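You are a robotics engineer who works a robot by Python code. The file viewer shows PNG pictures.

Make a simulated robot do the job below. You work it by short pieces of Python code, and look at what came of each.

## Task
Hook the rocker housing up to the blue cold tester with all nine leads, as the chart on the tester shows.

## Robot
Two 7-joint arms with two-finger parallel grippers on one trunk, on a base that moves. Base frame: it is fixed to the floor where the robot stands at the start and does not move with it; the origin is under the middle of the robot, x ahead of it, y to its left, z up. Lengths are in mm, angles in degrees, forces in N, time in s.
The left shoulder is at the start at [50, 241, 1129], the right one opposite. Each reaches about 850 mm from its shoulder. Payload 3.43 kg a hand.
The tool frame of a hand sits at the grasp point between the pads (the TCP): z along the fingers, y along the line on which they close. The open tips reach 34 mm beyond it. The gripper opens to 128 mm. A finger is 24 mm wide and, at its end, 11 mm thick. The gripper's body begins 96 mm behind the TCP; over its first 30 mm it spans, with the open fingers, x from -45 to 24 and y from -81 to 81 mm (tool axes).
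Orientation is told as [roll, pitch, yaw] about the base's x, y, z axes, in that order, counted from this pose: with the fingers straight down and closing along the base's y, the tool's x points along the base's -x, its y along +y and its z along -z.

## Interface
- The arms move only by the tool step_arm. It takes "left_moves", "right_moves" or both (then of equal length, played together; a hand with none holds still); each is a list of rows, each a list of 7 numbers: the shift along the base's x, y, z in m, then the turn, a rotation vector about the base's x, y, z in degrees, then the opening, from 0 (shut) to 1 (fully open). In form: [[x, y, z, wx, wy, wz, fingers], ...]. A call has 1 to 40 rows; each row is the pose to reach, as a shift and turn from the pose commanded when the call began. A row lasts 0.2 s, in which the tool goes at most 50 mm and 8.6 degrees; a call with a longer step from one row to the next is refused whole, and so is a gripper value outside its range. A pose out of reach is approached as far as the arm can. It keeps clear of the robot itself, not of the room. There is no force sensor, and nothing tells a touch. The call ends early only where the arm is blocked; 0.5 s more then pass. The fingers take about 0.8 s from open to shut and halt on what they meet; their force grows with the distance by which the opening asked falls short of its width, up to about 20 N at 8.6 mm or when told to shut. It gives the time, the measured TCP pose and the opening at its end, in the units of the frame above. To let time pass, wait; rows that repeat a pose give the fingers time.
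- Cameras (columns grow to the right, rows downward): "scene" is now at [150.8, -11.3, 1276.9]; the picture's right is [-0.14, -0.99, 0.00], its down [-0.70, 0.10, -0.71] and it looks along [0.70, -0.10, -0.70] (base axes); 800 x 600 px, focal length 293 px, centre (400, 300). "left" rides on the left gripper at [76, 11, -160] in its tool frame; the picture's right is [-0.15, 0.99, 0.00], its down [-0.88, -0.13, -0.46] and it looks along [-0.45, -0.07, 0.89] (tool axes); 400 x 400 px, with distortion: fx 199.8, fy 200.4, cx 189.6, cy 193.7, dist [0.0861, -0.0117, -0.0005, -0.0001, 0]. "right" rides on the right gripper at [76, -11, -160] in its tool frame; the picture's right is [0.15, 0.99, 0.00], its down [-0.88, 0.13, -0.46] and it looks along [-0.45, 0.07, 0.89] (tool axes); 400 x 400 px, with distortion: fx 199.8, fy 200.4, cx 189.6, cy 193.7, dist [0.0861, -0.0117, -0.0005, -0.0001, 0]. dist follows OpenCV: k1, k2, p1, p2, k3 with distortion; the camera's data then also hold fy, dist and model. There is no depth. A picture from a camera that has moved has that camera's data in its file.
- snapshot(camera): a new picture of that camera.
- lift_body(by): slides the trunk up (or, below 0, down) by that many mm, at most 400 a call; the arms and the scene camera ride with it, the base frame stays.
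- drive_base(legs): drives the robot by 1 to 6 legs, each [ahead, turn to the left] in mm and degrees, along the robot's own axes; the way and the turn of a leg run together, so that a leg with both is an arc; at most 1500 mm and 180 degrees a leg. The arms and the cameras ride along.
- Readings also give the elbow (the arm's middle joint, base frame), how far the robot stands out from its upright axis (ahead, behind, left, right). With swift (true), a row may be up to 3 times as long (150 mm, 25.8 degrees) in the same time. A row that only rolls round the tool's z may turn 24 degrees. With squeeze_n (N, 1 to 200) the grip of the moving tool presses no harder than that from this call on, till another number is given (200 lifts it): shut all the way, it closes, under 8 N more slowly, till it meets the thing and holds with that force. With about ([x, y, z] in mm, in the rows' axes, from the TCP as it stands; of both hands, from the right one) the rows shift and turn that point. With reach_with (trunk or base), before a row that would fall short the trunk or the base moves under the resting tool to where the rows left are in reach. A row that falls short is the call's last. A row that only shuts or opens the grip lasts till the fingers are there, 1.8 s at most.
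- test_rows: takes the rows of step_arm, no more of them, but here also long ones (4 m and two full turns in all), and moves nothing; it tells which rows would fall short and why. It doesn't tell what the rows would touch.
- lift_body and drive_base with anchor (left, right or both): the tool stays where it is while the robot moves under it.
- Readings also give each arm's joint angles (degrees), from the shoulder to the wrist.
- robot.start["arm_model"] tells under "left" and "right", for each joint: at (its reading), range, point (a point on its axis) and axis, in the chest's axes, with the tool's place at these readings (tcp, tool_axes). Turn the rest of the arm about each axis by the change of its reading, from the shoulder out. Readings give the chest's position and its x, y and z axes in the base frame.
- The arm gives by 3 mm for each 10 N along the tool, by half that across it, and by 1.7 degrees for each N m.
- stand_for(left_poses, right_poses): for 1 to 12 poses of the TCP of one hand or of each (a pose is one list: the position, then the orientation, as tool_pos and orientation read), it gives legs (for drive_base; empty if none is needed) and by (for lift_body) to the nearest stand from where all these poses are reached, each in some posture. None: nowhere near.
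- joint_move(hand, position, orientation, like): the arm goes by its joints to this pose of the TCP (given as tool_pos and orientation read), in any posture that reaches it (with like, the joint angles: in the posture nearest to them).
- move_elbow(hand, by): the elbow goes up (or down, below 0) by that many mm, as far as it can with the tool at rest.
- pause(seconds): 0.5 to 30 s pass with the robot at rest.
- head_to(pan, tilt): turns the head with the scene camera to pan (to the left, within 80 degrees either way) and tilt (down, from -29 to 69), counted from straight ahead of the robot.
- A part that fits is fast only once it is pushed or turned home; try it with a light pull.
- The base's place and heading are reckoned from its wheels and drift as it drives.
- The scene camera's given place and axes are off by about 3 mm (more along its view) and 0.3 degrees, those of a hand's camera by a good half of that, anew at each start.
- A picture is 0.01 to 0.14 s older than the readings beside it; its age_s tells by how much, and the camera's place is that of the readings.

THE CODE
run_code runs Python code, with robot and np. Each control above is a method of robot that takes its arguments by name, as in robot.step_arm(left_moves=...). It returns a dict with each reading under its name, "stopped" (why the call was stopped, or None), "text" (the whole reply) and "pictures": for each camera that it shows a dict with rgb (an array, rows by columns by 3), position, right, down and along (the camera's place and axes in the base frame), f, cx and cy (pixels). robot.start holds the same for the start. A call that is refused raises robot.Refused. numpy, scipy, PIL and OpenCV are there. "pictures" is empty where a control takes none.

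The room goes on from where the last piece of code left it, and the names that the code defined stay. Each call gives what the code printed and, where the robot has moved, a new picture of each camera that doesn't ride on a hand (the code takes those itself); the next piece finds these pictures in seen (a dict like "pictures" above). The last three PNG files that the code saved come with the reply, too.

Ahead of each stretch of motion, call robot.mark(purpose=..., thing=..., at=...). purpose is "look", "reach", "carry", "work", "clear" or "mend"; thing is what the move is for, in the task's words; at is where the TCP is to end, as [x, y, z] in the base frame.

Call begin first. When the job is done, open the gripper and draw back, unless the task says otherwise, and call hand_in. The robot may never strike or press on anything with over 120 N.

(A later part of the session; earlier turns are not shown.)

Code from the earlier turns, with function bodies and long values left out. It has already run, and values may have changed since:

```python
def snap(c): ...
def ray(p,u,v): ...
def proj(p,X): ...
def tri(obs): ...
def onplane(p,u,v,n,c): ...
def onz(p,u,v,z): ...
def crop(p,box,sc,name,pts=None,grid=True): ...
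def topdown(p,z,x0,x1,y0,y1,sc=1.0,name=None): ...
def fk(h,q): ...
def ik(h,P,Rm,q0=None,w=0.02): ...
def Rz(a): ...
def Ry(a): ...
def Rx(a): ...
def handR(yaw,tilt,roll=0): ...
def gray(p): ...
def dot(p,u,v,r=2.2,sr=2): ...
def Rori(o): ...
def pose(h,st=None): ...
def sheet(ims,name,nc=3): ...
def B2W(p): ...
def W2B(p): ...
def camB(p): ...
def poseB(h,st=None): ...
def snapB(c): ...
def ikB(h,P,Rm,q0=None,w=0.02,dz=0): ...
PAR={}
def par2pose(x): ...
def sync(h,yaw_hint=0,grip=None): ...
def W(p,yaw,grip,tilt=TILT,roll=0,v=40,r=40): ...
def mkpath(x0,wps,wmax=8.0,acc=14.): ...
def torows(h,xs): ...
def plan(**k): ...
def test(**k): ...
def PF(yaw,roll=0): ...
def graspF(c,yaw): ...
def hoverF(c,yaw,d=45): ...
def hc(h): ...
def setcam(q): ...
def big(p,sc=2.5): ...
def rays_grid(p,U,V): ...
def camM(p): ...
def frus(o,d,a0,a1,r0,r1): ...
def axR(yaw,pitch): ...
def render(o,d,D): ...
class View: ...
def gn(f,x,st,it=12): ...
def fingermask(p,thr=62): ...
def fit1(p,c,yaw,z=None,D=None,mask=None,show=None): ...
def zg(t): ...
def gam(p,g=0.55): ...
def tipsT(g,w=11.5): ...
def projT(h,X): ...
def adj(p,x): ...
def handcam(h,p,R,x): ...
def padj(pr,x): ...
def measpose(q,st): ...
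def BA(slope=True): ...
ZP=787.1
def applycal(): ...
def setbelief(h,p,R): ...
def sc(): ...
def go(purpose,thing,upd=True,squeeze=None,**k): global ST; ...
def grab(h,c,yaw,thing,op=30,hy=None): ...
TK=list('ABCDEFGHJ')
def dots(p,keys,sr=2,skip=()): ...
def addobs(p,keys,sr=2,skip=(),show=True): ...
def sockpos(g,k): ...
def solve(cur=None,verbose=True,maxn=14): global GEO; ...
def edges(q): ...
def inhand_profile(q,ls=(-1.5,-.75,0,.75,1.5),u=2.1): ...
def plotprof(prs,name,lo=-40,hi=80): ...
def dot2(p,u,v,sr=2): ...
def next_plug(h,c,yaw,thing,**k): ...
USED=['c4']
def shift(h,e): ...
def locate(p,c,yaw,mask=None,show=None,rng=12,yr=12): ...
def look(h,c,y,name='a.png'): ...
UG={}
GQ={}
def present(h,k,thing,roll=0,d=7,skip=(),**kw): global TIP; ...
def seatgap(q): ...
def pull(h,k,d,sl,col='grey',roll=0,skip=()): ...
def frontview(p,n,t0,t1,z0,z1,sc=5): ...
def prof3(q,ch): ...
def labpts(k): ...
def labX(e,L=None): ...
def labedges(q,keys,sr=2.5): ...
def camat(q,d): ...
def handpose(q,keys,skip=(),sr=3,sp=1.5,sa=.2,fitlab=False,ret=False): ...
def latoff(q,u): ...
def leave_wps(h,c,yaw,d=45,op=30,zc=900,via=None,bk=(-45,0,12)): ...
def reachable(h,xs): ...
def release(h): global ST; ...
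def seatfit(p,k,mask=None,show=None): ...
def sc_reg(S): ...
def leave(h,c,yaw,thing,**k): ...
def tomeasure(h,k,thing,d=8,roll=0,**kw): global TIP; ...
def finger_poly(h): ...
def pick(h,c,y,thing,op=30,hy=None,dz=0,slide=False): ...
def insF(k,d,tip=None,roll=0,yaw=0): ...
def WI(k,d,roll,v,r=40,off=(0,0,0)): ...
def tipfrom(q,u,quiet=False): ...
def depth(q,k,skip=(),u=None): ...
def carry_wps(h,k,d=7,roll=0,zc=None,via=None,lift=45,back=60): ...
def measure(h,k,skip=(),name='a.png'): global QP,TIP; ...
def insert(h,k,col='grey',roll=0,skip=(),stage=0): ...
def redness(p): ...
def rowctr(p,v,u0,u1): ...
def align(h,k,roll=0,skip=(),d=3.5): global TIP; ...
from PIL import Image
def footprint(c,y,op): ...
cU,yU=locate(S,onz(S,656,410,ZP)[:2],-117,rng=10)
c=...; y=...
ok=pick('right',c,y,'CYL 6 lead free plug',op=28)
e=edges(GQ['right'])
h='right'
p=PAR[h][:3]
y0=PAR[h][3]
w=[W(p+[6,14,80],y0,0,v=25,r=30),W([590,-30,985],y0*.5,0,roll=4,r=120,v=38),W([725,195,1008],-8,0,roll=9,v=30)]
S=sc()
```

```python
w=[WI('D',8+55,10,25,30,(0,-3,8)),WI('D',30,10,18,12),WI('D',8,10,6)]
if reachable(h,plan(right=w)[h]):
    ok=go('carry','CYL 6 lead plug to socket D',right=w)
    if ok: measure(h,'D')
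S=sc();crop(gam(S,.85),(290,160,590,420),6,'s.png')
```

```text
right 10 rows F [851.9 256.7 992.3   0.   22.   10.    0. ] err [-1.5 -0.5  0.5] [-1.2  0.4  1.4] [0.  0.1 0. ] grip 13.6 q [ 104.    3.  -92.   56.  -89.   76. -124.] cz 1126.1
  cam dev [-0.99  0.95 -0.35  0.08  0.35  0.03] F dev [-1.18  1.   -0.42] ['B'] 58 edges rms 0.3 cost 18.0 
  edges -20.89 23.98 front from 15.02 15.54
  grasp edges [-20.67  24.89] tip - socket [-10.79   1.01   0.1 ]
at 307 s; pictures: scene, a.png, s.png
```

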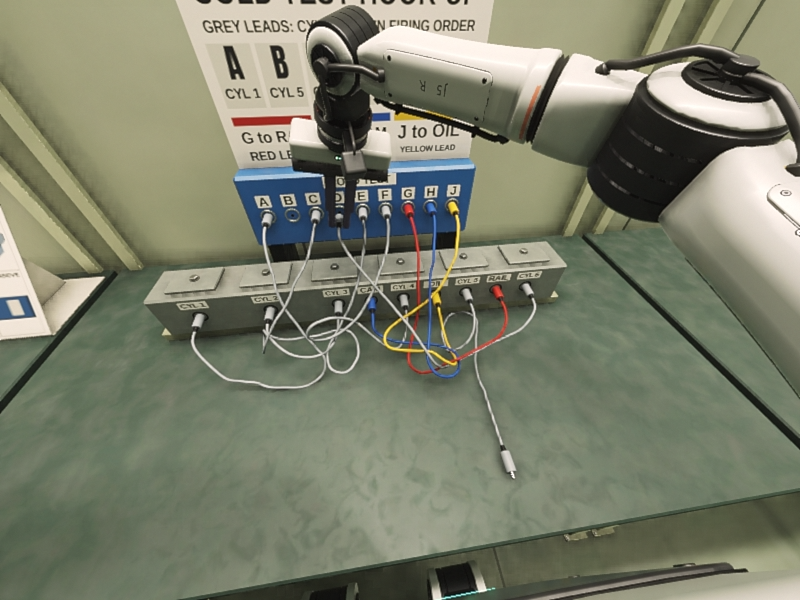

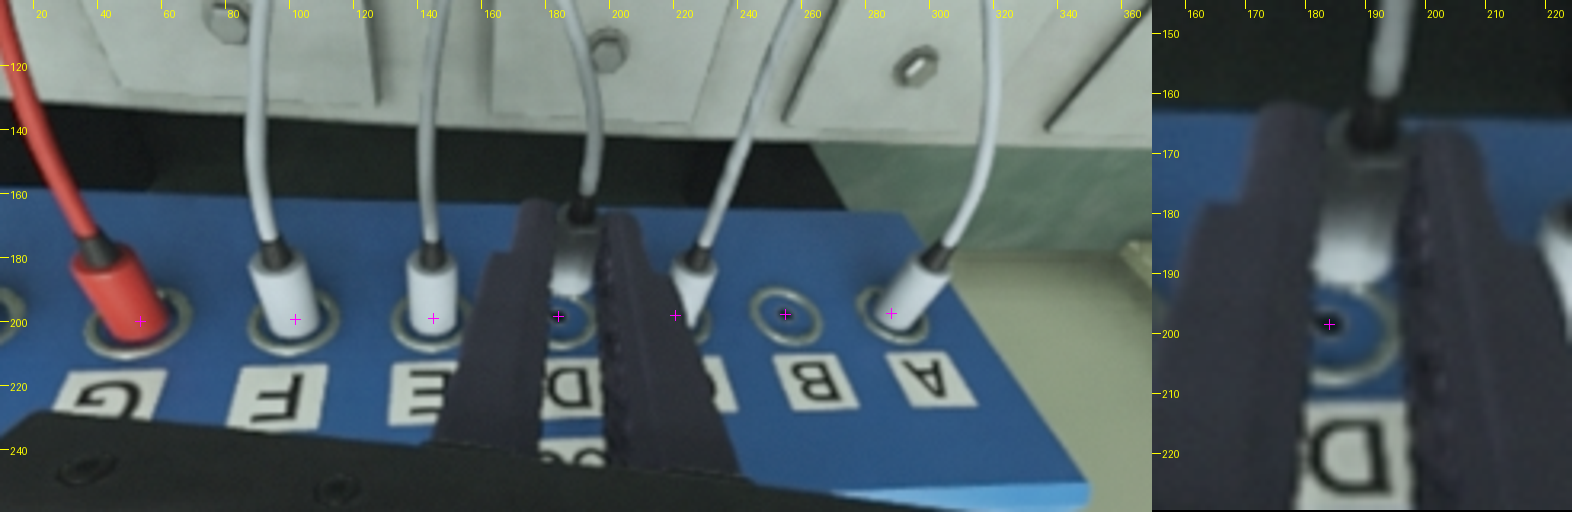

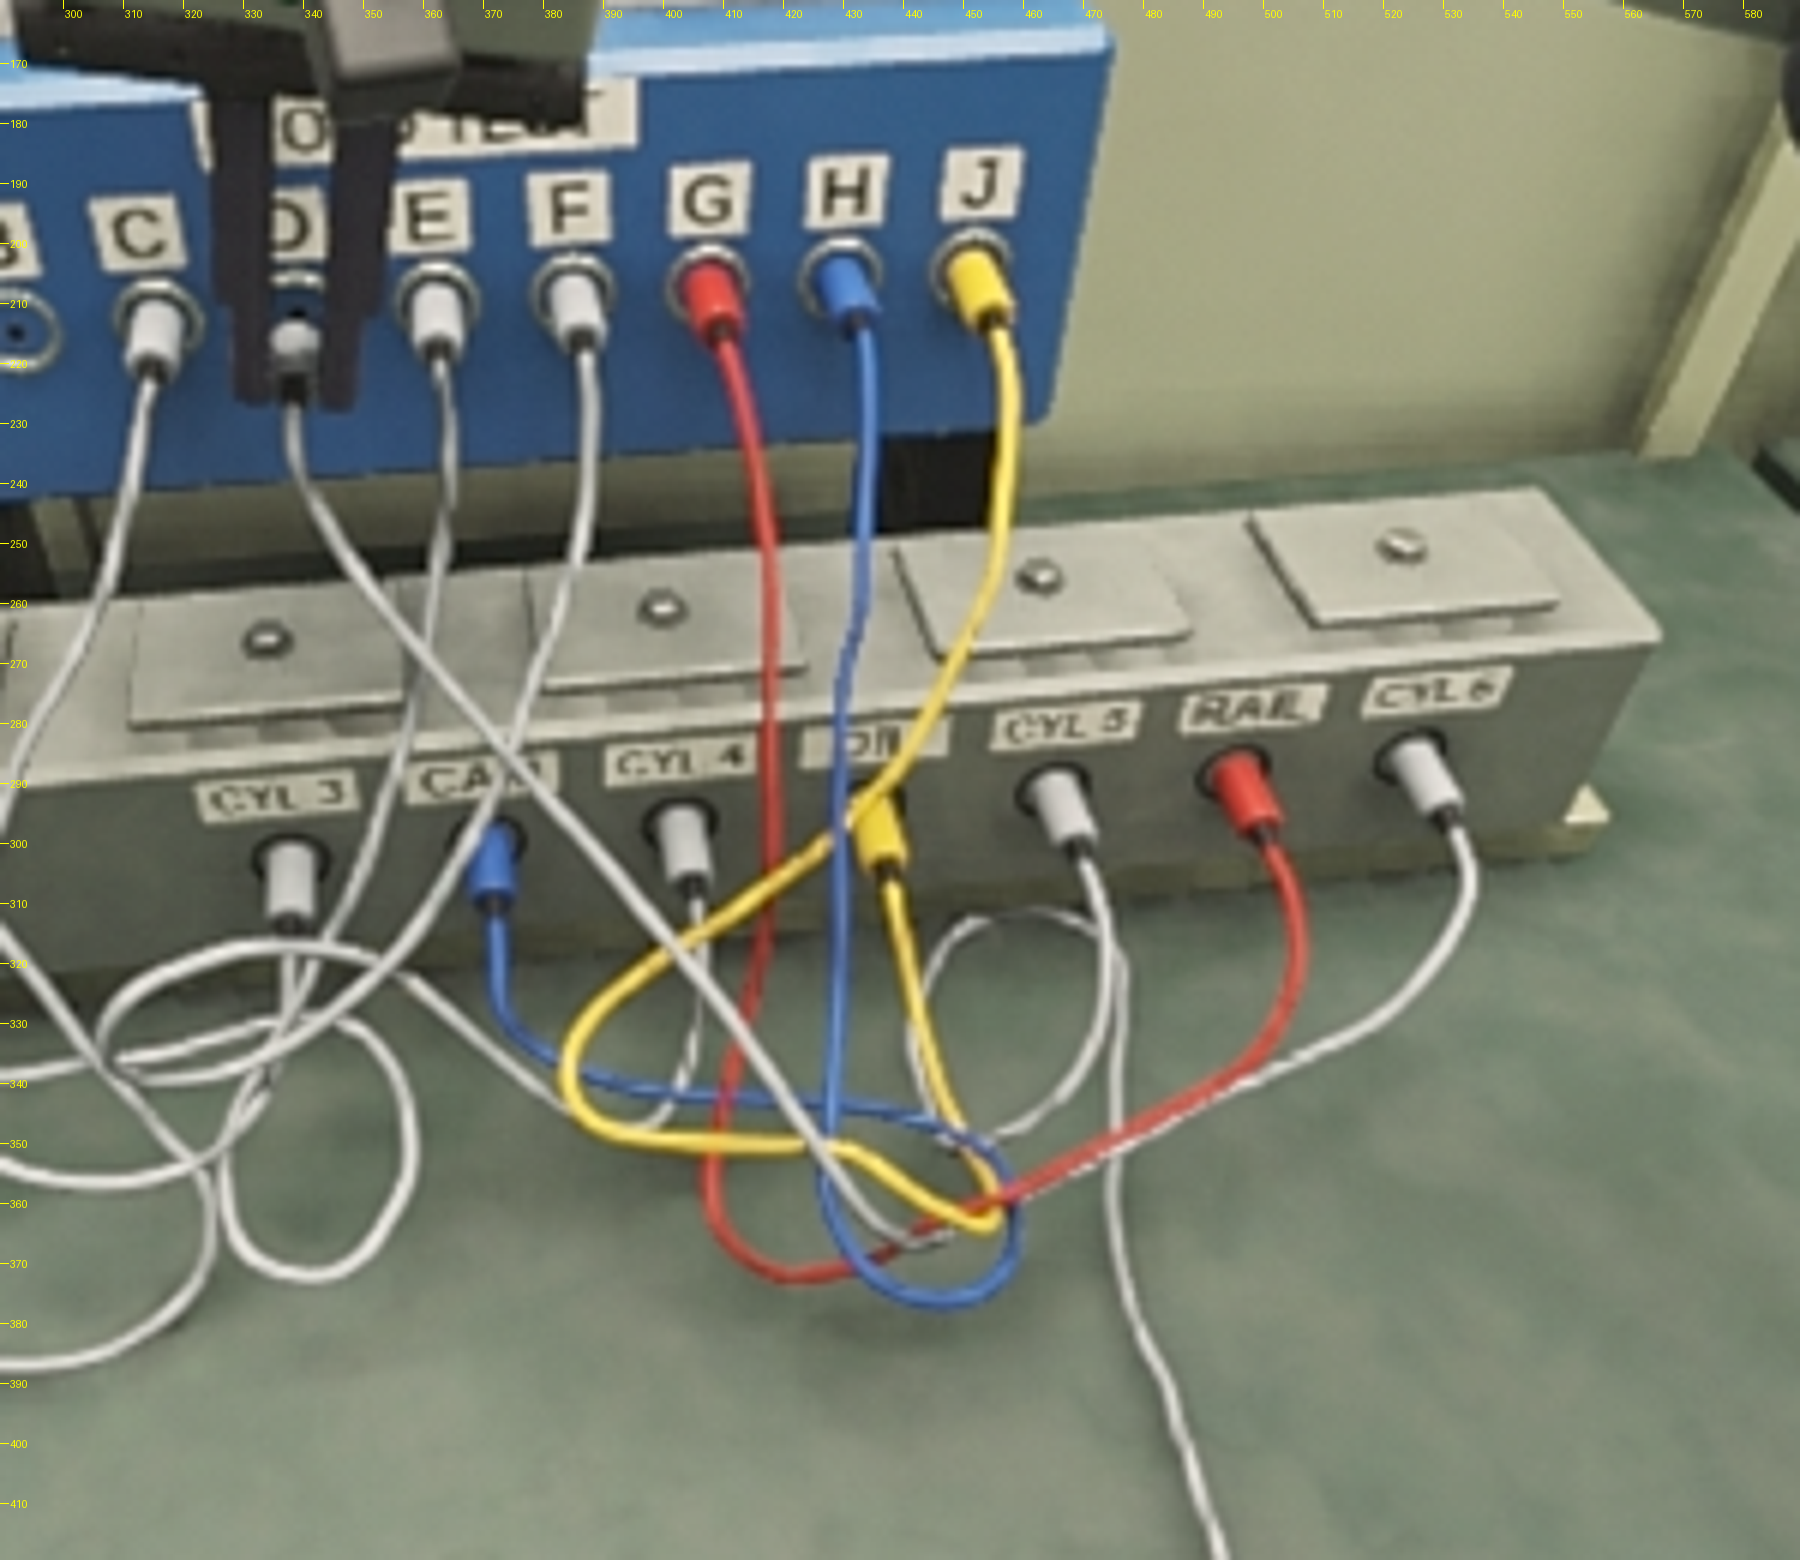

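```python
ok=insert('right','D',roll=10);print(ok,USED)
```

```text
right 5 rows F [866.4 256.7 992.3   0.   22.   10.    0. ] err [-3.5  0.  -0.2] [-1.4  1.  -1.2] [-0.1  0.1  0.1] grip 13.6 q [ 104.    1.  -92.   51.  -89.   76. -127.] cz 1126.1
  cam dev [ 0.78  0.27  0.32 -0.08  1.32 -0.09] F dev [-3.45  0.19  0.01] ['B'] 69 edges rms 0.3 cost 29.1 
  edges -20.8 24.28 front from 15.31 15.63
  => tip - socket [ 2.78  0.2  -0.6 ] slip 0.19
right 3 rows F [877.4 256.7 992.3   0.   22.   10.    0. ] err [-6.5 -0.4 -0.1] [-5.7  0.5 -0.4] [-0.1  0.8  0.4] grip 13.6 q [ 103.   -1.  -92.   45.  -88.   76. -131.] cz 1125.8
  cam dev [ 0.41  0.13  0.41 -0.14  1.01 -0.11] F dev [-7.12  0.05  0.01] ['B'] 71 edges rms 0.27 cost 24.7 
  edges -20.76 24.24 front from 15.27 15.67
  => tip - socket [10.13  0.17 -0.77] slip 0.19
  gap 15.24
right 2 rows F [868.4 256.7 992.3   0.   22.   10.    0. ] err [ 2.8 -0.4 -0.5] [ 3.6 -0.5 -1.2] [-0.  -0.5  0.1] grip 13.6 q [ 103.    0.  -92.   49.  -90.   75. -128.] cz 1125.1
  cam dev [-0.59  0.08  0.03  0.01  1.68 -0.07] F dev [ 1.57  0.1  -0.23] ['B'] 71 edges rms 0.26 cost 29.1 
  edges -20.75 24.21 front from 15.24 15.68
  => tip - socket [ 9.73  0.12 -0.78] slip 0.18
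  gap 15.51
HOLDS
True ['c4', 'c5', 'oil', 'cam', 'c3', 'rail', 'c2', 'c1', 'A', 'E', 'C', 'G', 'F', 'H', 'J', 'c6', 'D']
at 310 s; pictures: scene, a.png
```

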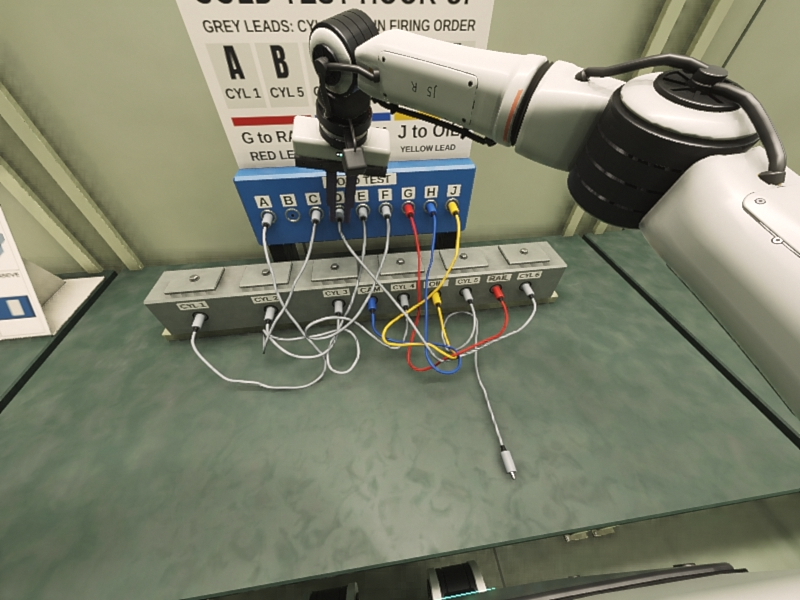

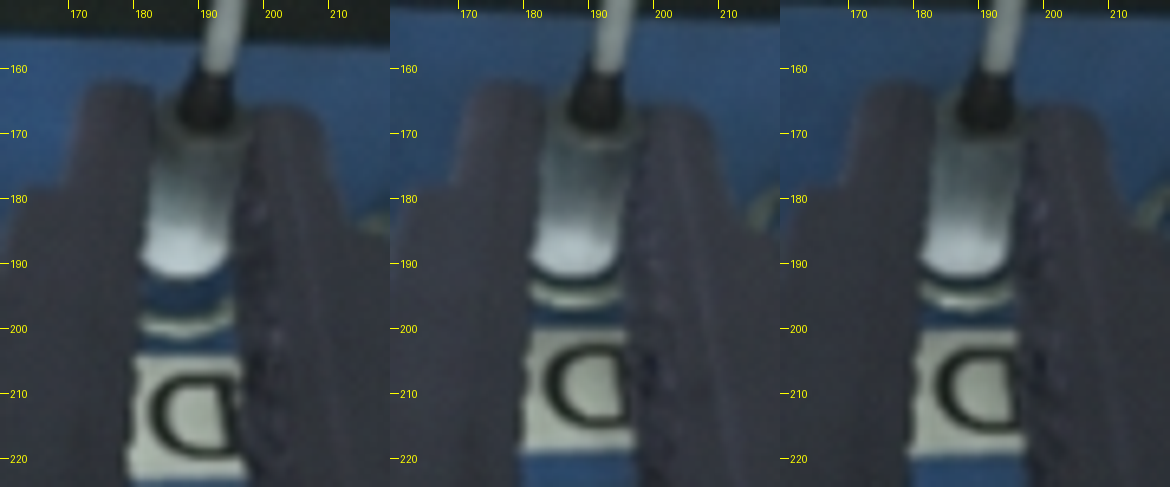

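```python
release('right')
q=hc('right')
r=handpose(q,TK,USED,ret=True,sp=1.)
for k in 'DEF': print(k,seatfit(r[1],k,fingermask(r[1]) if k=='D' else None))
crop(gam(q,.8),(60,140,310,240),6,'b.png')
S=sc()
c5_,y5_=locate(S,onz(S,508,461,ZP)[:2],-184,rng=10)
if y5_>0: y5_-=360
print(c5_,y5_)
xs=leave_wps('right',c5_,y5_,via=[630,120,1010],bk=(-45,-10,12));print(len(xs),reachable('right',xs))
```

```text
cam dev [ 0.1   0.08  0.12 -0.03  0.33 -0.08] F dev [-0.07  0.05  0.04] ['B'] 70 edges rms 0.35 cost 27.8 
D (array([ 0.21,  1.76, -5.52,  0.24,  0.11]), np.float64(12.5))
E (array([-2.73, -2.64, -4.35, -0.62, -0.16]), np.float64(9.1))
F (array([-0.75, -0.56, -0.55, -0.45,  0.46]), np.float64(7.5))
 plug scene [477.4  30.  787.1] -181.4 e 7.8
[477.443  29.953 787.1  ] -181.38929350907608
28 True
at 311 s; pictures: scene, b.png
```

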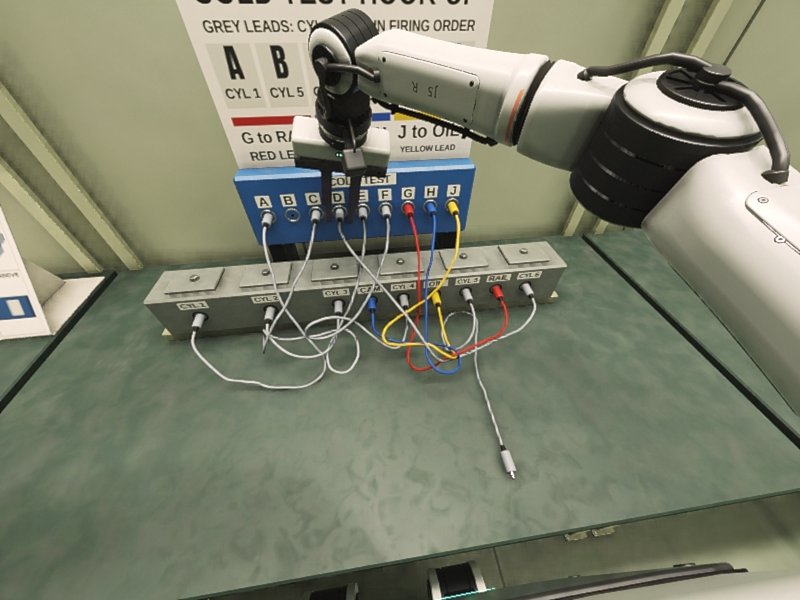

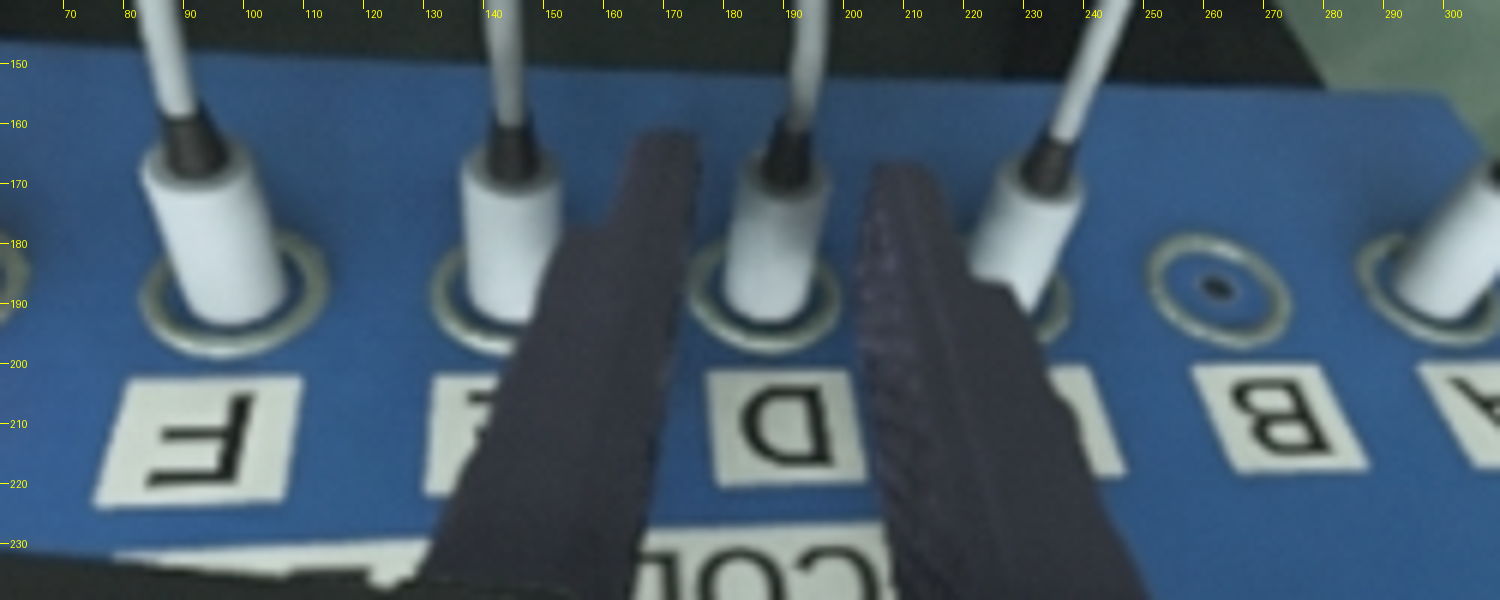

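```python
if leave('right',c5_,y5_,'CYL 5 lead free plug',via=[630,120,1010],bk=(-45,-10,12)):
    c,y=look('right',c5_,y5_)
    if y>0: y-=360
    print(c,y)
    S=sc_reg(sc());print([(k,float(seatfit(S,k)[0][0])) for k in 'ACDEFGHJ'])
```

```text
right 27 rows F [ 496.3   29.5  825.5 -181.4   22.     0.    30. ] err [ 0.4 -0.5 -2. ] [-0.8 -1.8 -1.9] [0.  0.8 0.1] grip 29.9 q [ 112.   43. -127.  118.  -63.   73.   62.] cz 1127.5
 plug right [476.6  28.2 787.1] -180.4 e 3.2
 plug scene [477.2  29.4 787.1] -181.9 e 7.5
[476.572  28.214 787.1  ] -180.38330049669827
[('A', -1.42), ('C', -0.17), ('D', -0.82), ('E', 0.64), ('F', 0.11), ('G', -1.84), ('H', 0.0), ('J', -1.78)]
at 317 s; pictures: scene, a.png
```

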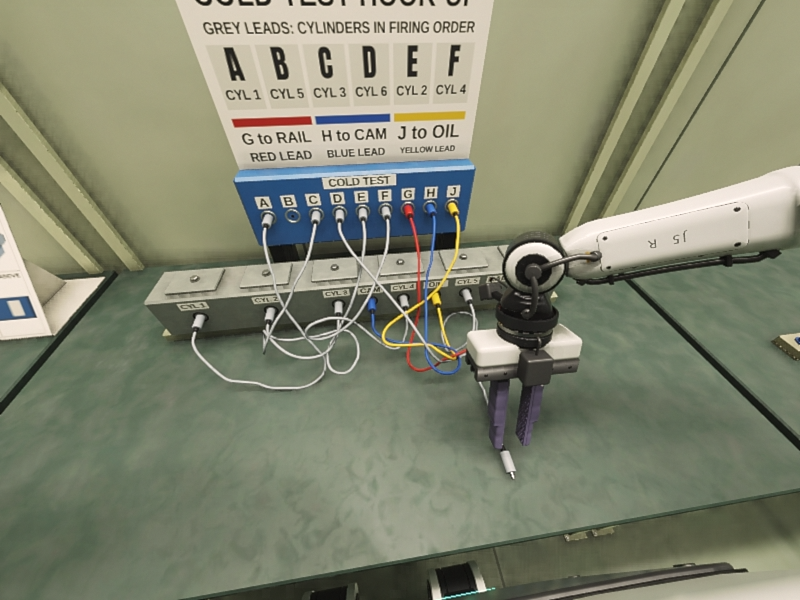

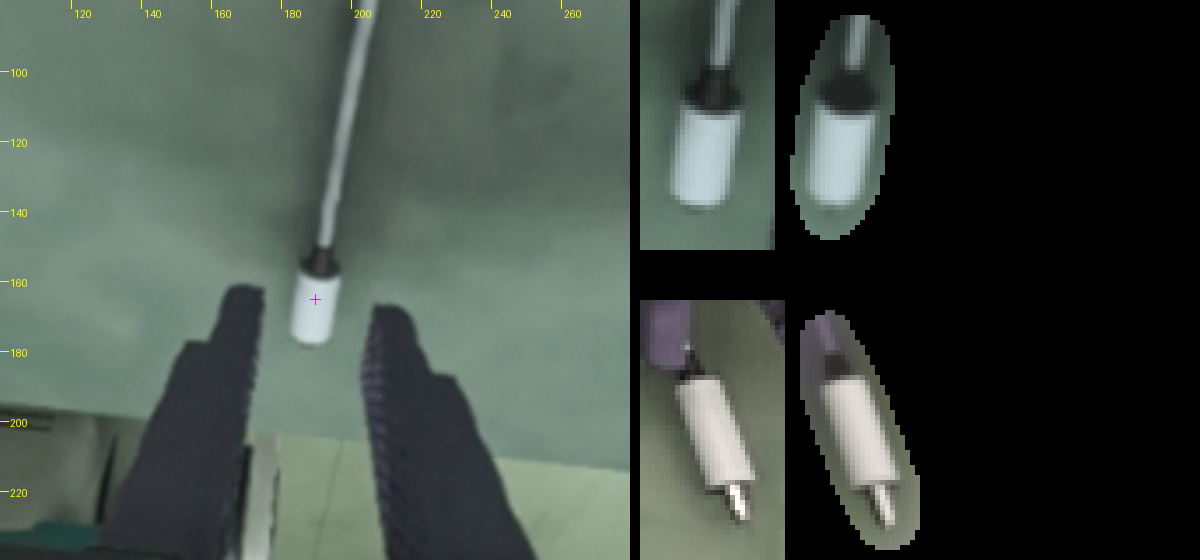

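```python
DT=0;h='right'
ok=pick(h,c,y,'CYL 5 lead free plug',op=28);e=edges(GQ[h]);print(ok,e)
crop(gam(GQ[h],.8),(140,120,240,230),6,'b.png')
if ok and 43.5<e[1]-e[0]<46.5 and UG[h]>1:
    TIP=tipfrom(GQ[h],UG[h],True)
    p=PAR[h][:3];y0=PAR[h][3]
    w=[W(p+[4,6,55],y0,0,v=25,r=25),W([560,170,920],y0*.55,0,roll=8,r=120,v=32),W([715,290,1008],-10,0,roll=18,v=30)]
    w2=[WI('B',8+55,20,25,30,(0,-3,8)),WI('B',30,20,18,12),WI('B',-17,20,6)]
    if reachable(h,plan(right=w+w2)[h]): go('carry','CYL 5 lead plug to socket B',right=w)
    S=sc();crop(gam(S,.85),(260,160,560,420),6,'s.png');print(edges(hc(h)))
```

```text
right 5 rows F [ 478.6   28.2  783.8 -180.4   22.     0.     0. ] err [0.3 0.7 0.7] [0.9 1.2 0.6] [-0.  -0.1  0.1] grip 13.6 q [ 105.   44. -126.  120.  -71.   70.   66.] cz 1127.8
  edges -19.5 25.5 front from 15.82 16.44
  u 2.75 front planned 16.69 seen 16.13 -> u 2.59
True [-19.5  25.5]
right 31 rows F [ 715.  290. 1008.  -10.   22.   18.    0.] err [0.2 0.2 0.5] [ 0.7  1.4 -0.5] [ 0.3 -0.  -0.2] grip 13.6 q [112.  12. -93.  95. -92.  74. -80.] cz 1127.0
[-20.29  25.86]
at 325 s; pictures: scene, b.png, s.png
```

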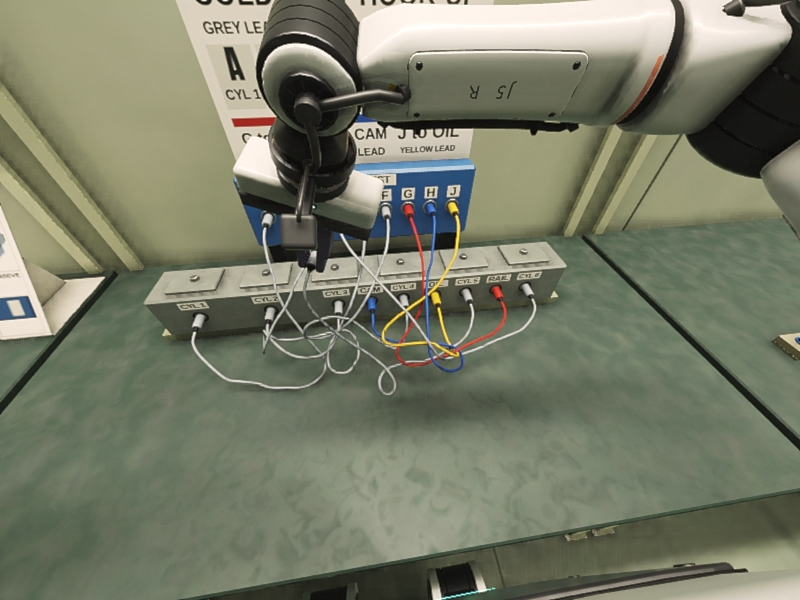

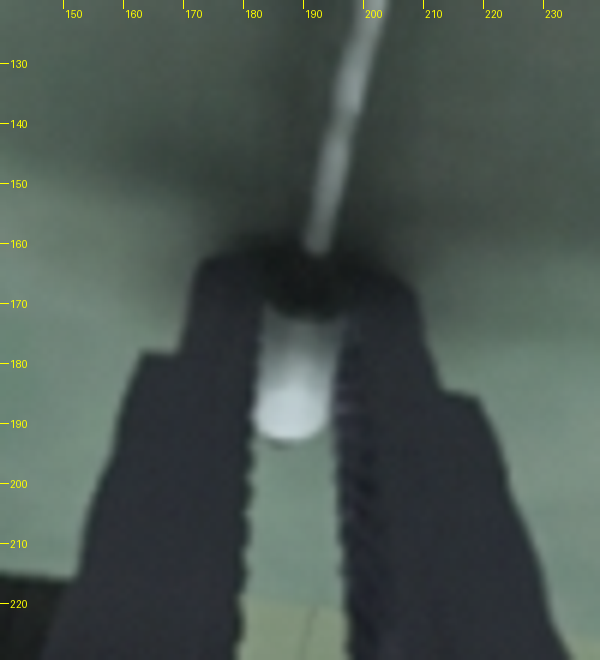

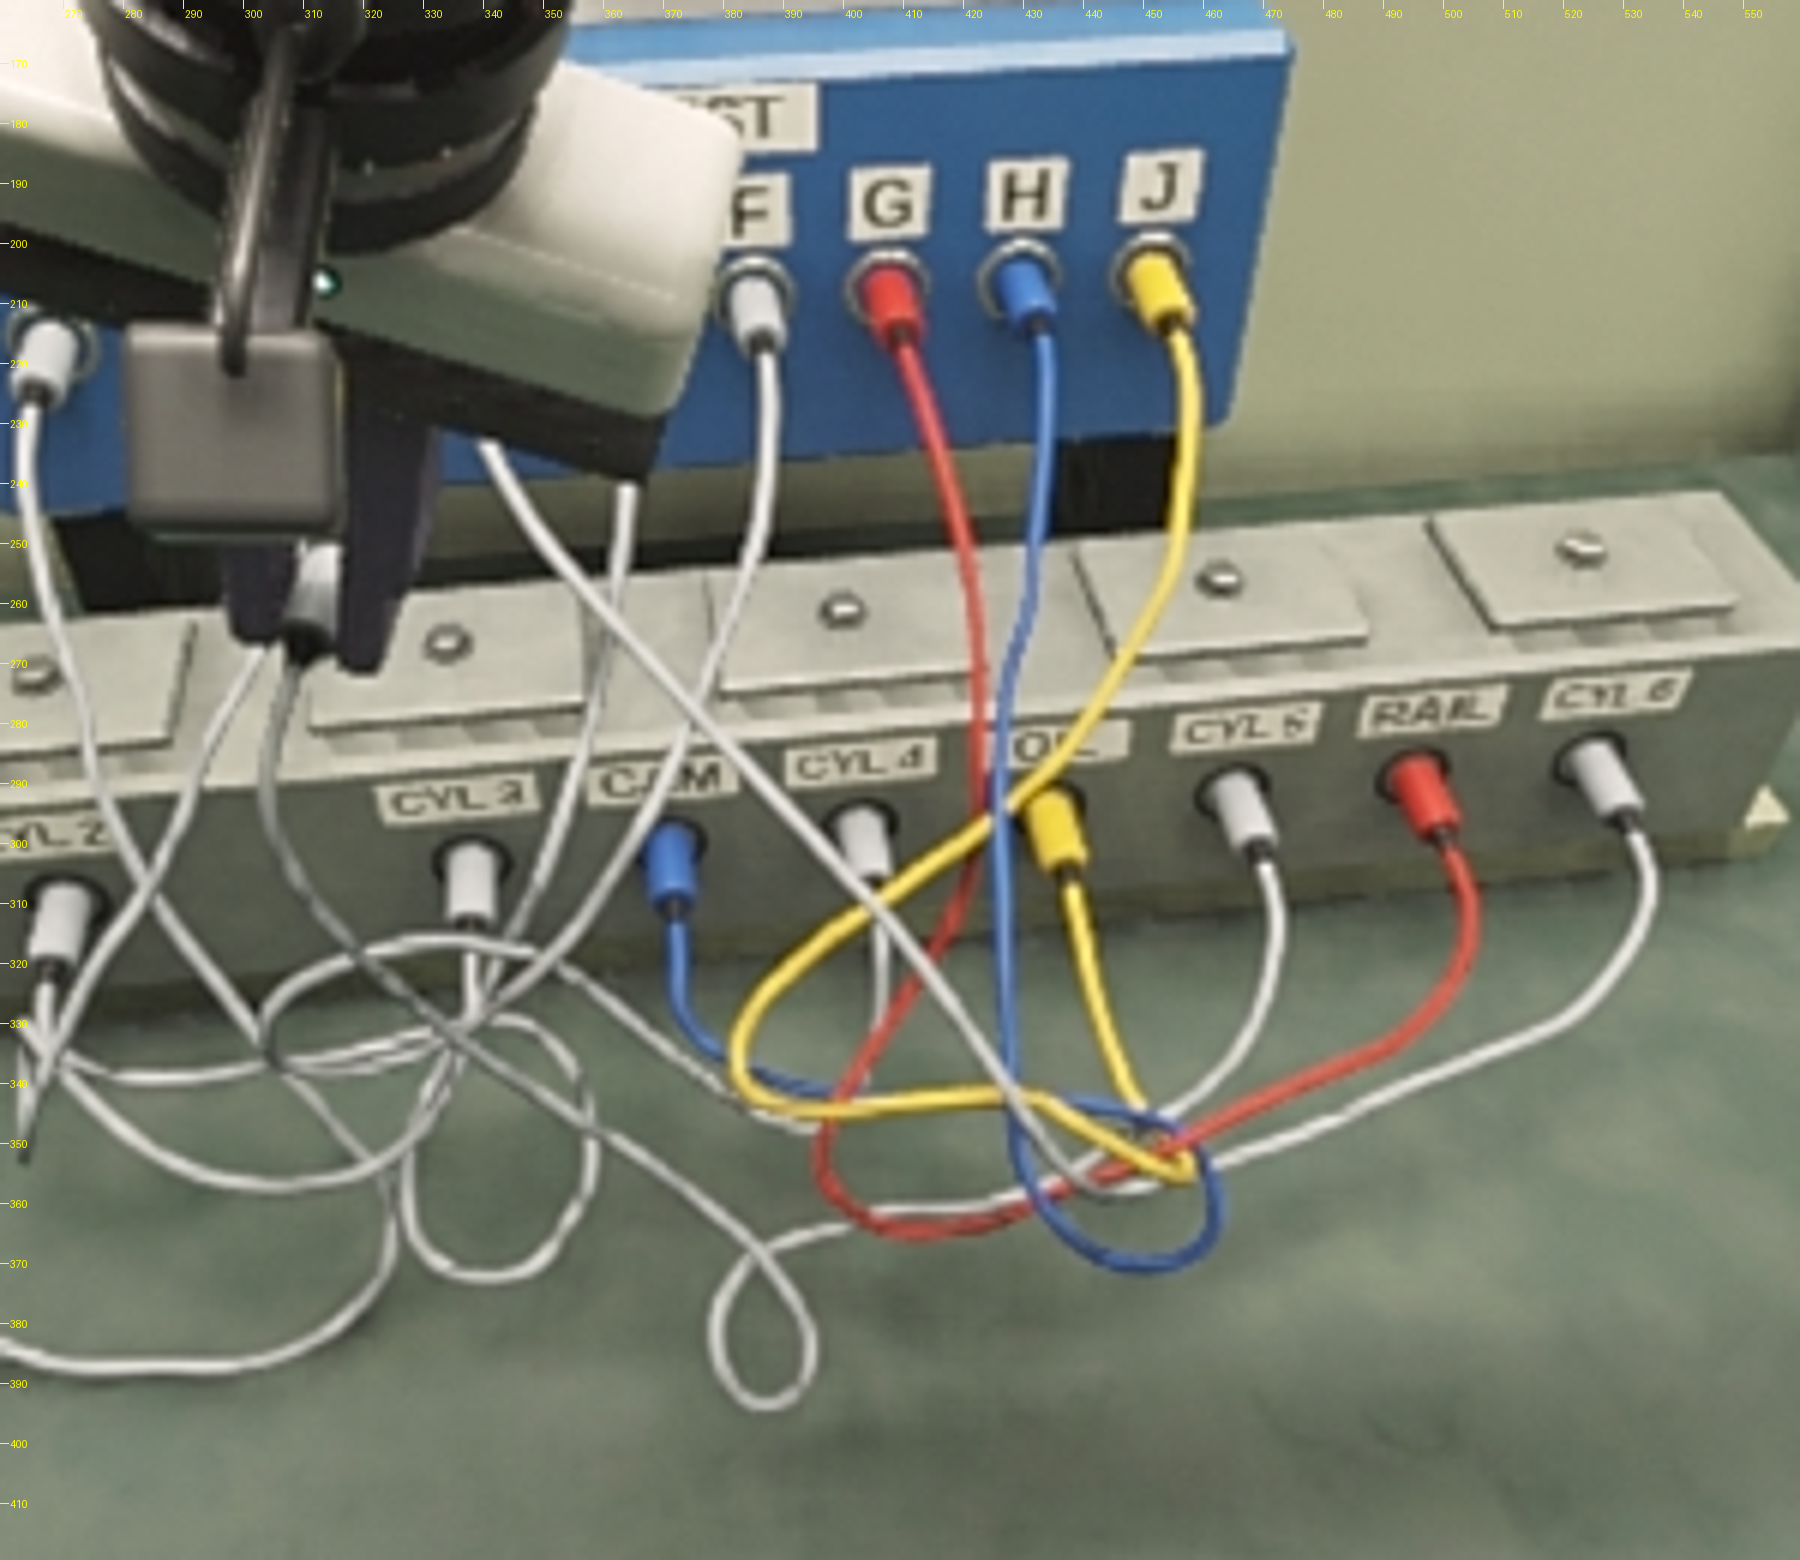

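```python
QMID=hc(h);Image.fromarray(gam(QMID,.8)['rgb']).resize((1200,1200),Image.BICUBIC).save('r.png')
w=[WI('B',8+55,20,25,30,(0,-3,8)),WI('B',30,20,18,12),WI('B',8,20,6)]
if reachable(h,plan(right=w)[h]):
    ok=go('carry','CYL 5 lead plug to socket B',right=w)
    if ok: measure(h,'B')
S=sc();crop(gam(S,.85),(240,160,540,420),6,'s.png')
```

```text
right 10 rows F [851.2 345.2 992.1   0.   22.   20.    0. ] err [-0.6 -1.1  1.7] [-1.  -0.7  1.3] [-0.2  0.1  0.1] grip 13.6 q [ 102.   -6.  -90.   47.  -87.   68. -122.] cz 1127.0
  cam dev [ 0.12  0.63 -0.46  0.2   0.05 -0.11] F dev [ 0.11  0.71 -0.43] [] 11 edges rms 0.21 cost 2.4 
  edges -20.27 25.67 front from 16.17 15.82
  grasp edges [-19.5  25.5] tip - socket [-8.87 -0.05  0.6 ]
at 328 s; pictures: scene, r.png, a.png, s.png
```

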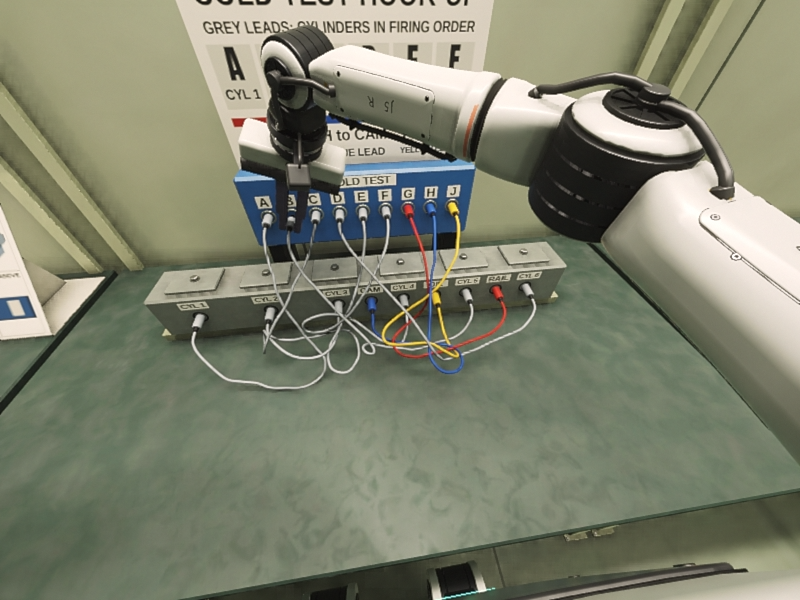

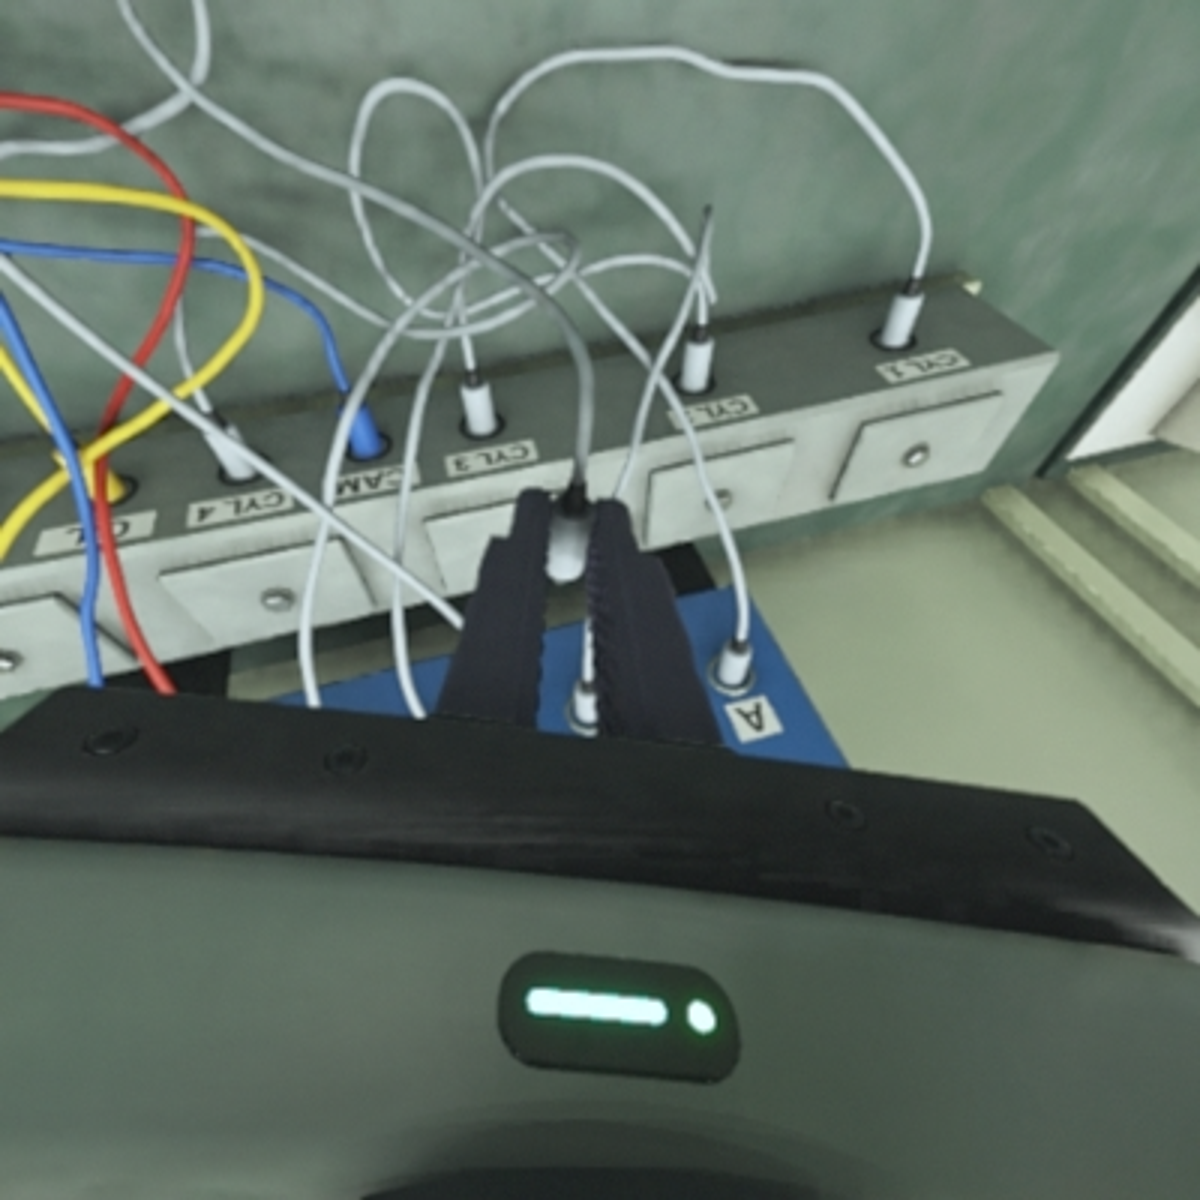

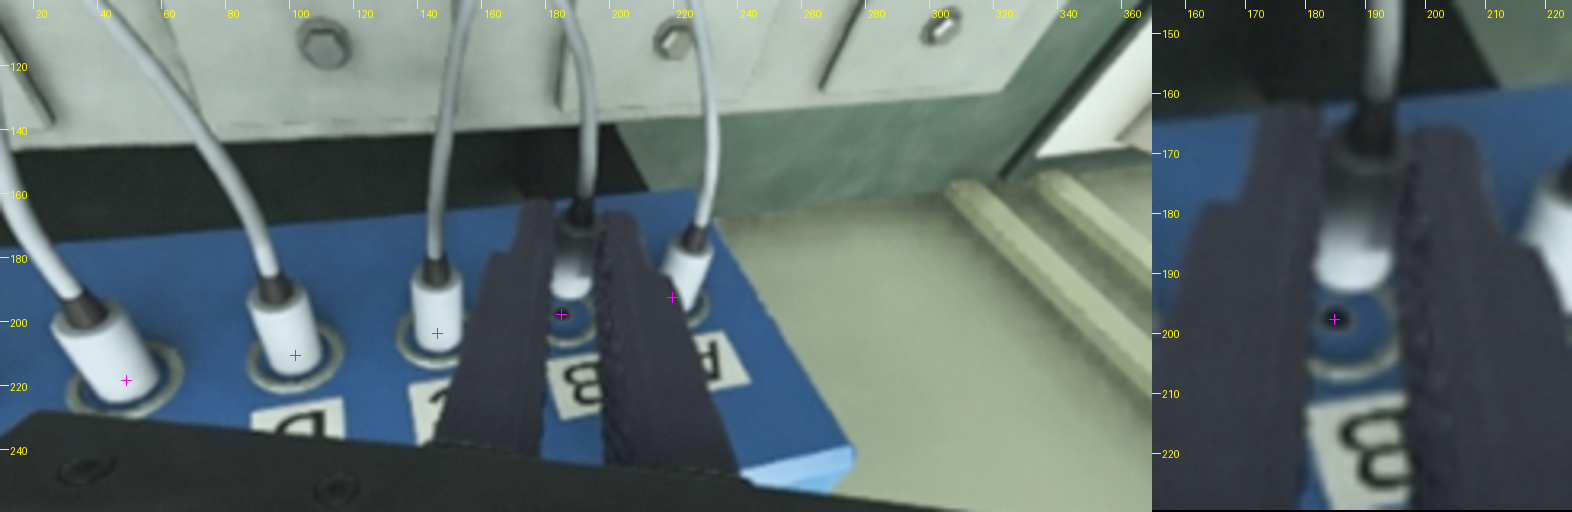

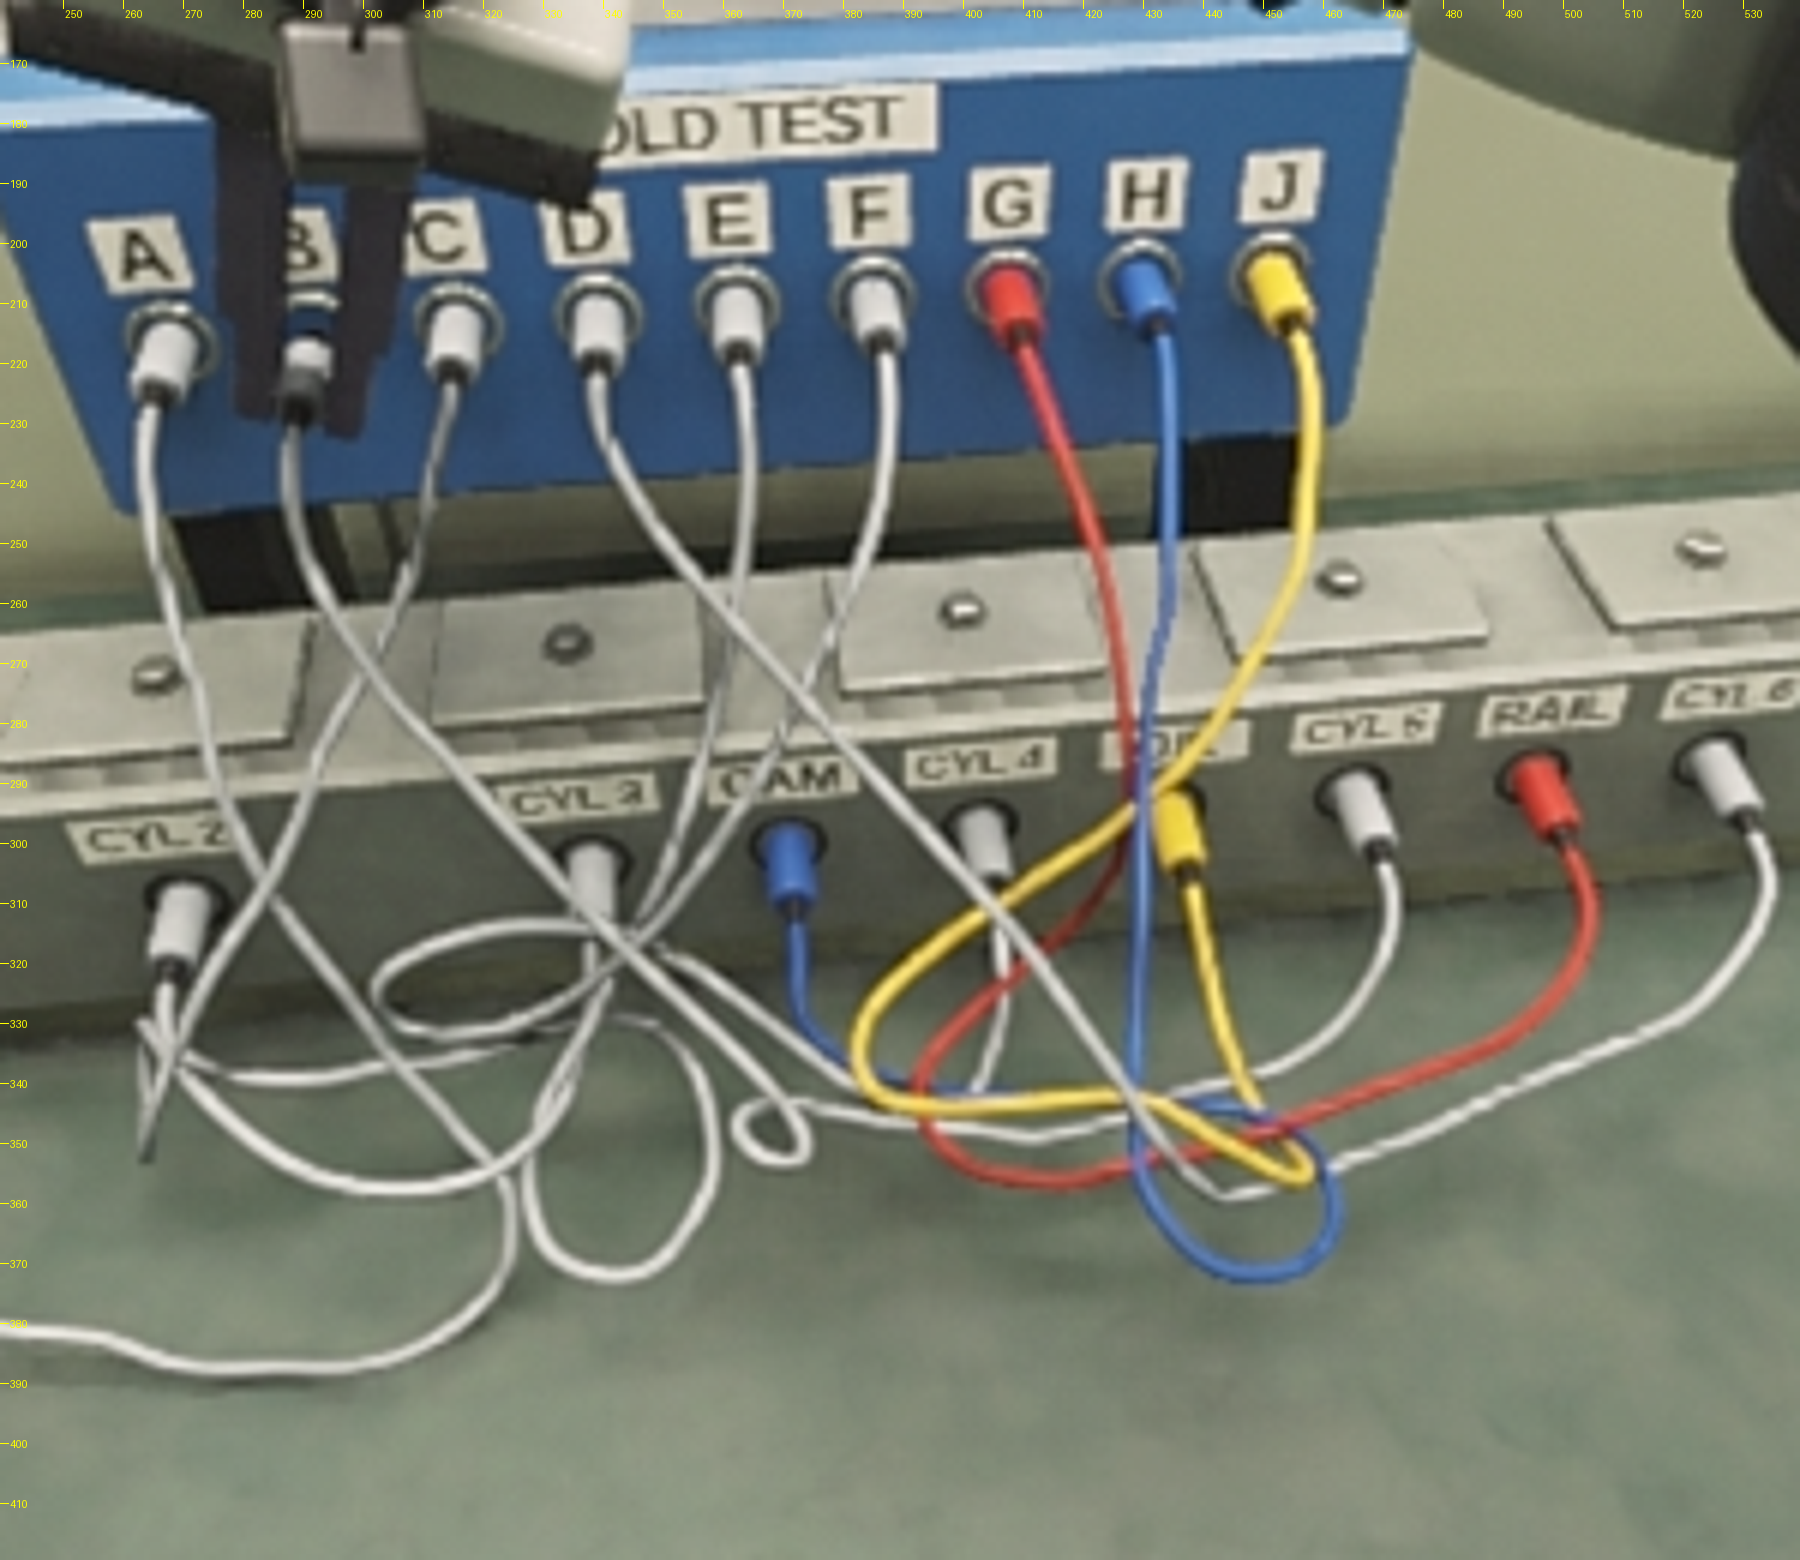

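```python
ok=insert('right','B',roll=20);print(ok,USED)
```

```text
right 4 rows F [865.5 345.2 992.1   0.   22.   20.    0. ] err [-2.7 -1.5  1.1] [-2.8  0.9 -0.6] [-0.2  0.1  0.3] grip 13.6 q [ 101.   -8.  -90.   40.  -87.   69. -126.] cz 1127.0
  cam dev [-0.78  0.15  0.13  0.05  0.05 -0.13] F dev [-3.58  0.11  0.06] [] 21 edges rms 0.34 cost 7.3 
  edges -19.75 25.73 front from 16.23 16.34
  => tip - socket [ 2.72  0.19 -0.02] slip 0.28
right 3 rows F [876.5 345.2 992.1   0.   22.   20.    0. ] err [-6.2 -0.6  0.5] [-6.3  0.6  0.8] [-0.2  0.7  0.6] grip 13.6 q [ 101.  -11.  -89.   33.  -86.   70. -131.] cz 1126.9
  cam dev [-0.6   0.02  0.4   0.08  0.11 -0.05] F dev [-7.31  0.05  0.19] [] 29 edges rms 0.39 cost 12.3 
  edges -19.64 25.67 front from 16.17 16.44
  => tip - socket [10.04  0.29 -0.2 ] slip 0.31
  gap 16.49
right 2 rows F [867.2 345.2 992.1   0.   22.   20.    0. ] err [ 2.1 -0.2 -0.3] [ 3.  -1.3  0.4] [-0.  -0.6  0.2] grip 13.6 q [ 101.   -9.  -90.   39.  -87.   68. -127.] cz 1127.1
  cam dev [-0.12  0.16 -0.68  0.12  0.11 -0.04] F dev [ 2.22  0.24 -0.55] [] 26 edges rms 0.45 cost 13.4 
  edges -19.71 25.74 front from 16.24 16.38
  => tip - socket [10.24  0.31 -0.33] slip 0.31
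  gap 17.45
HOLDS
True ['c4', 'c5', 'oil', 'cam', 'c3', 'rail', 'c2', 'c1', 'A', 'E', 'C', 'G', 'F', 'H', 'J', 'c6', 'D', 'B']
at 331 s; pictures: scene, a.png
```

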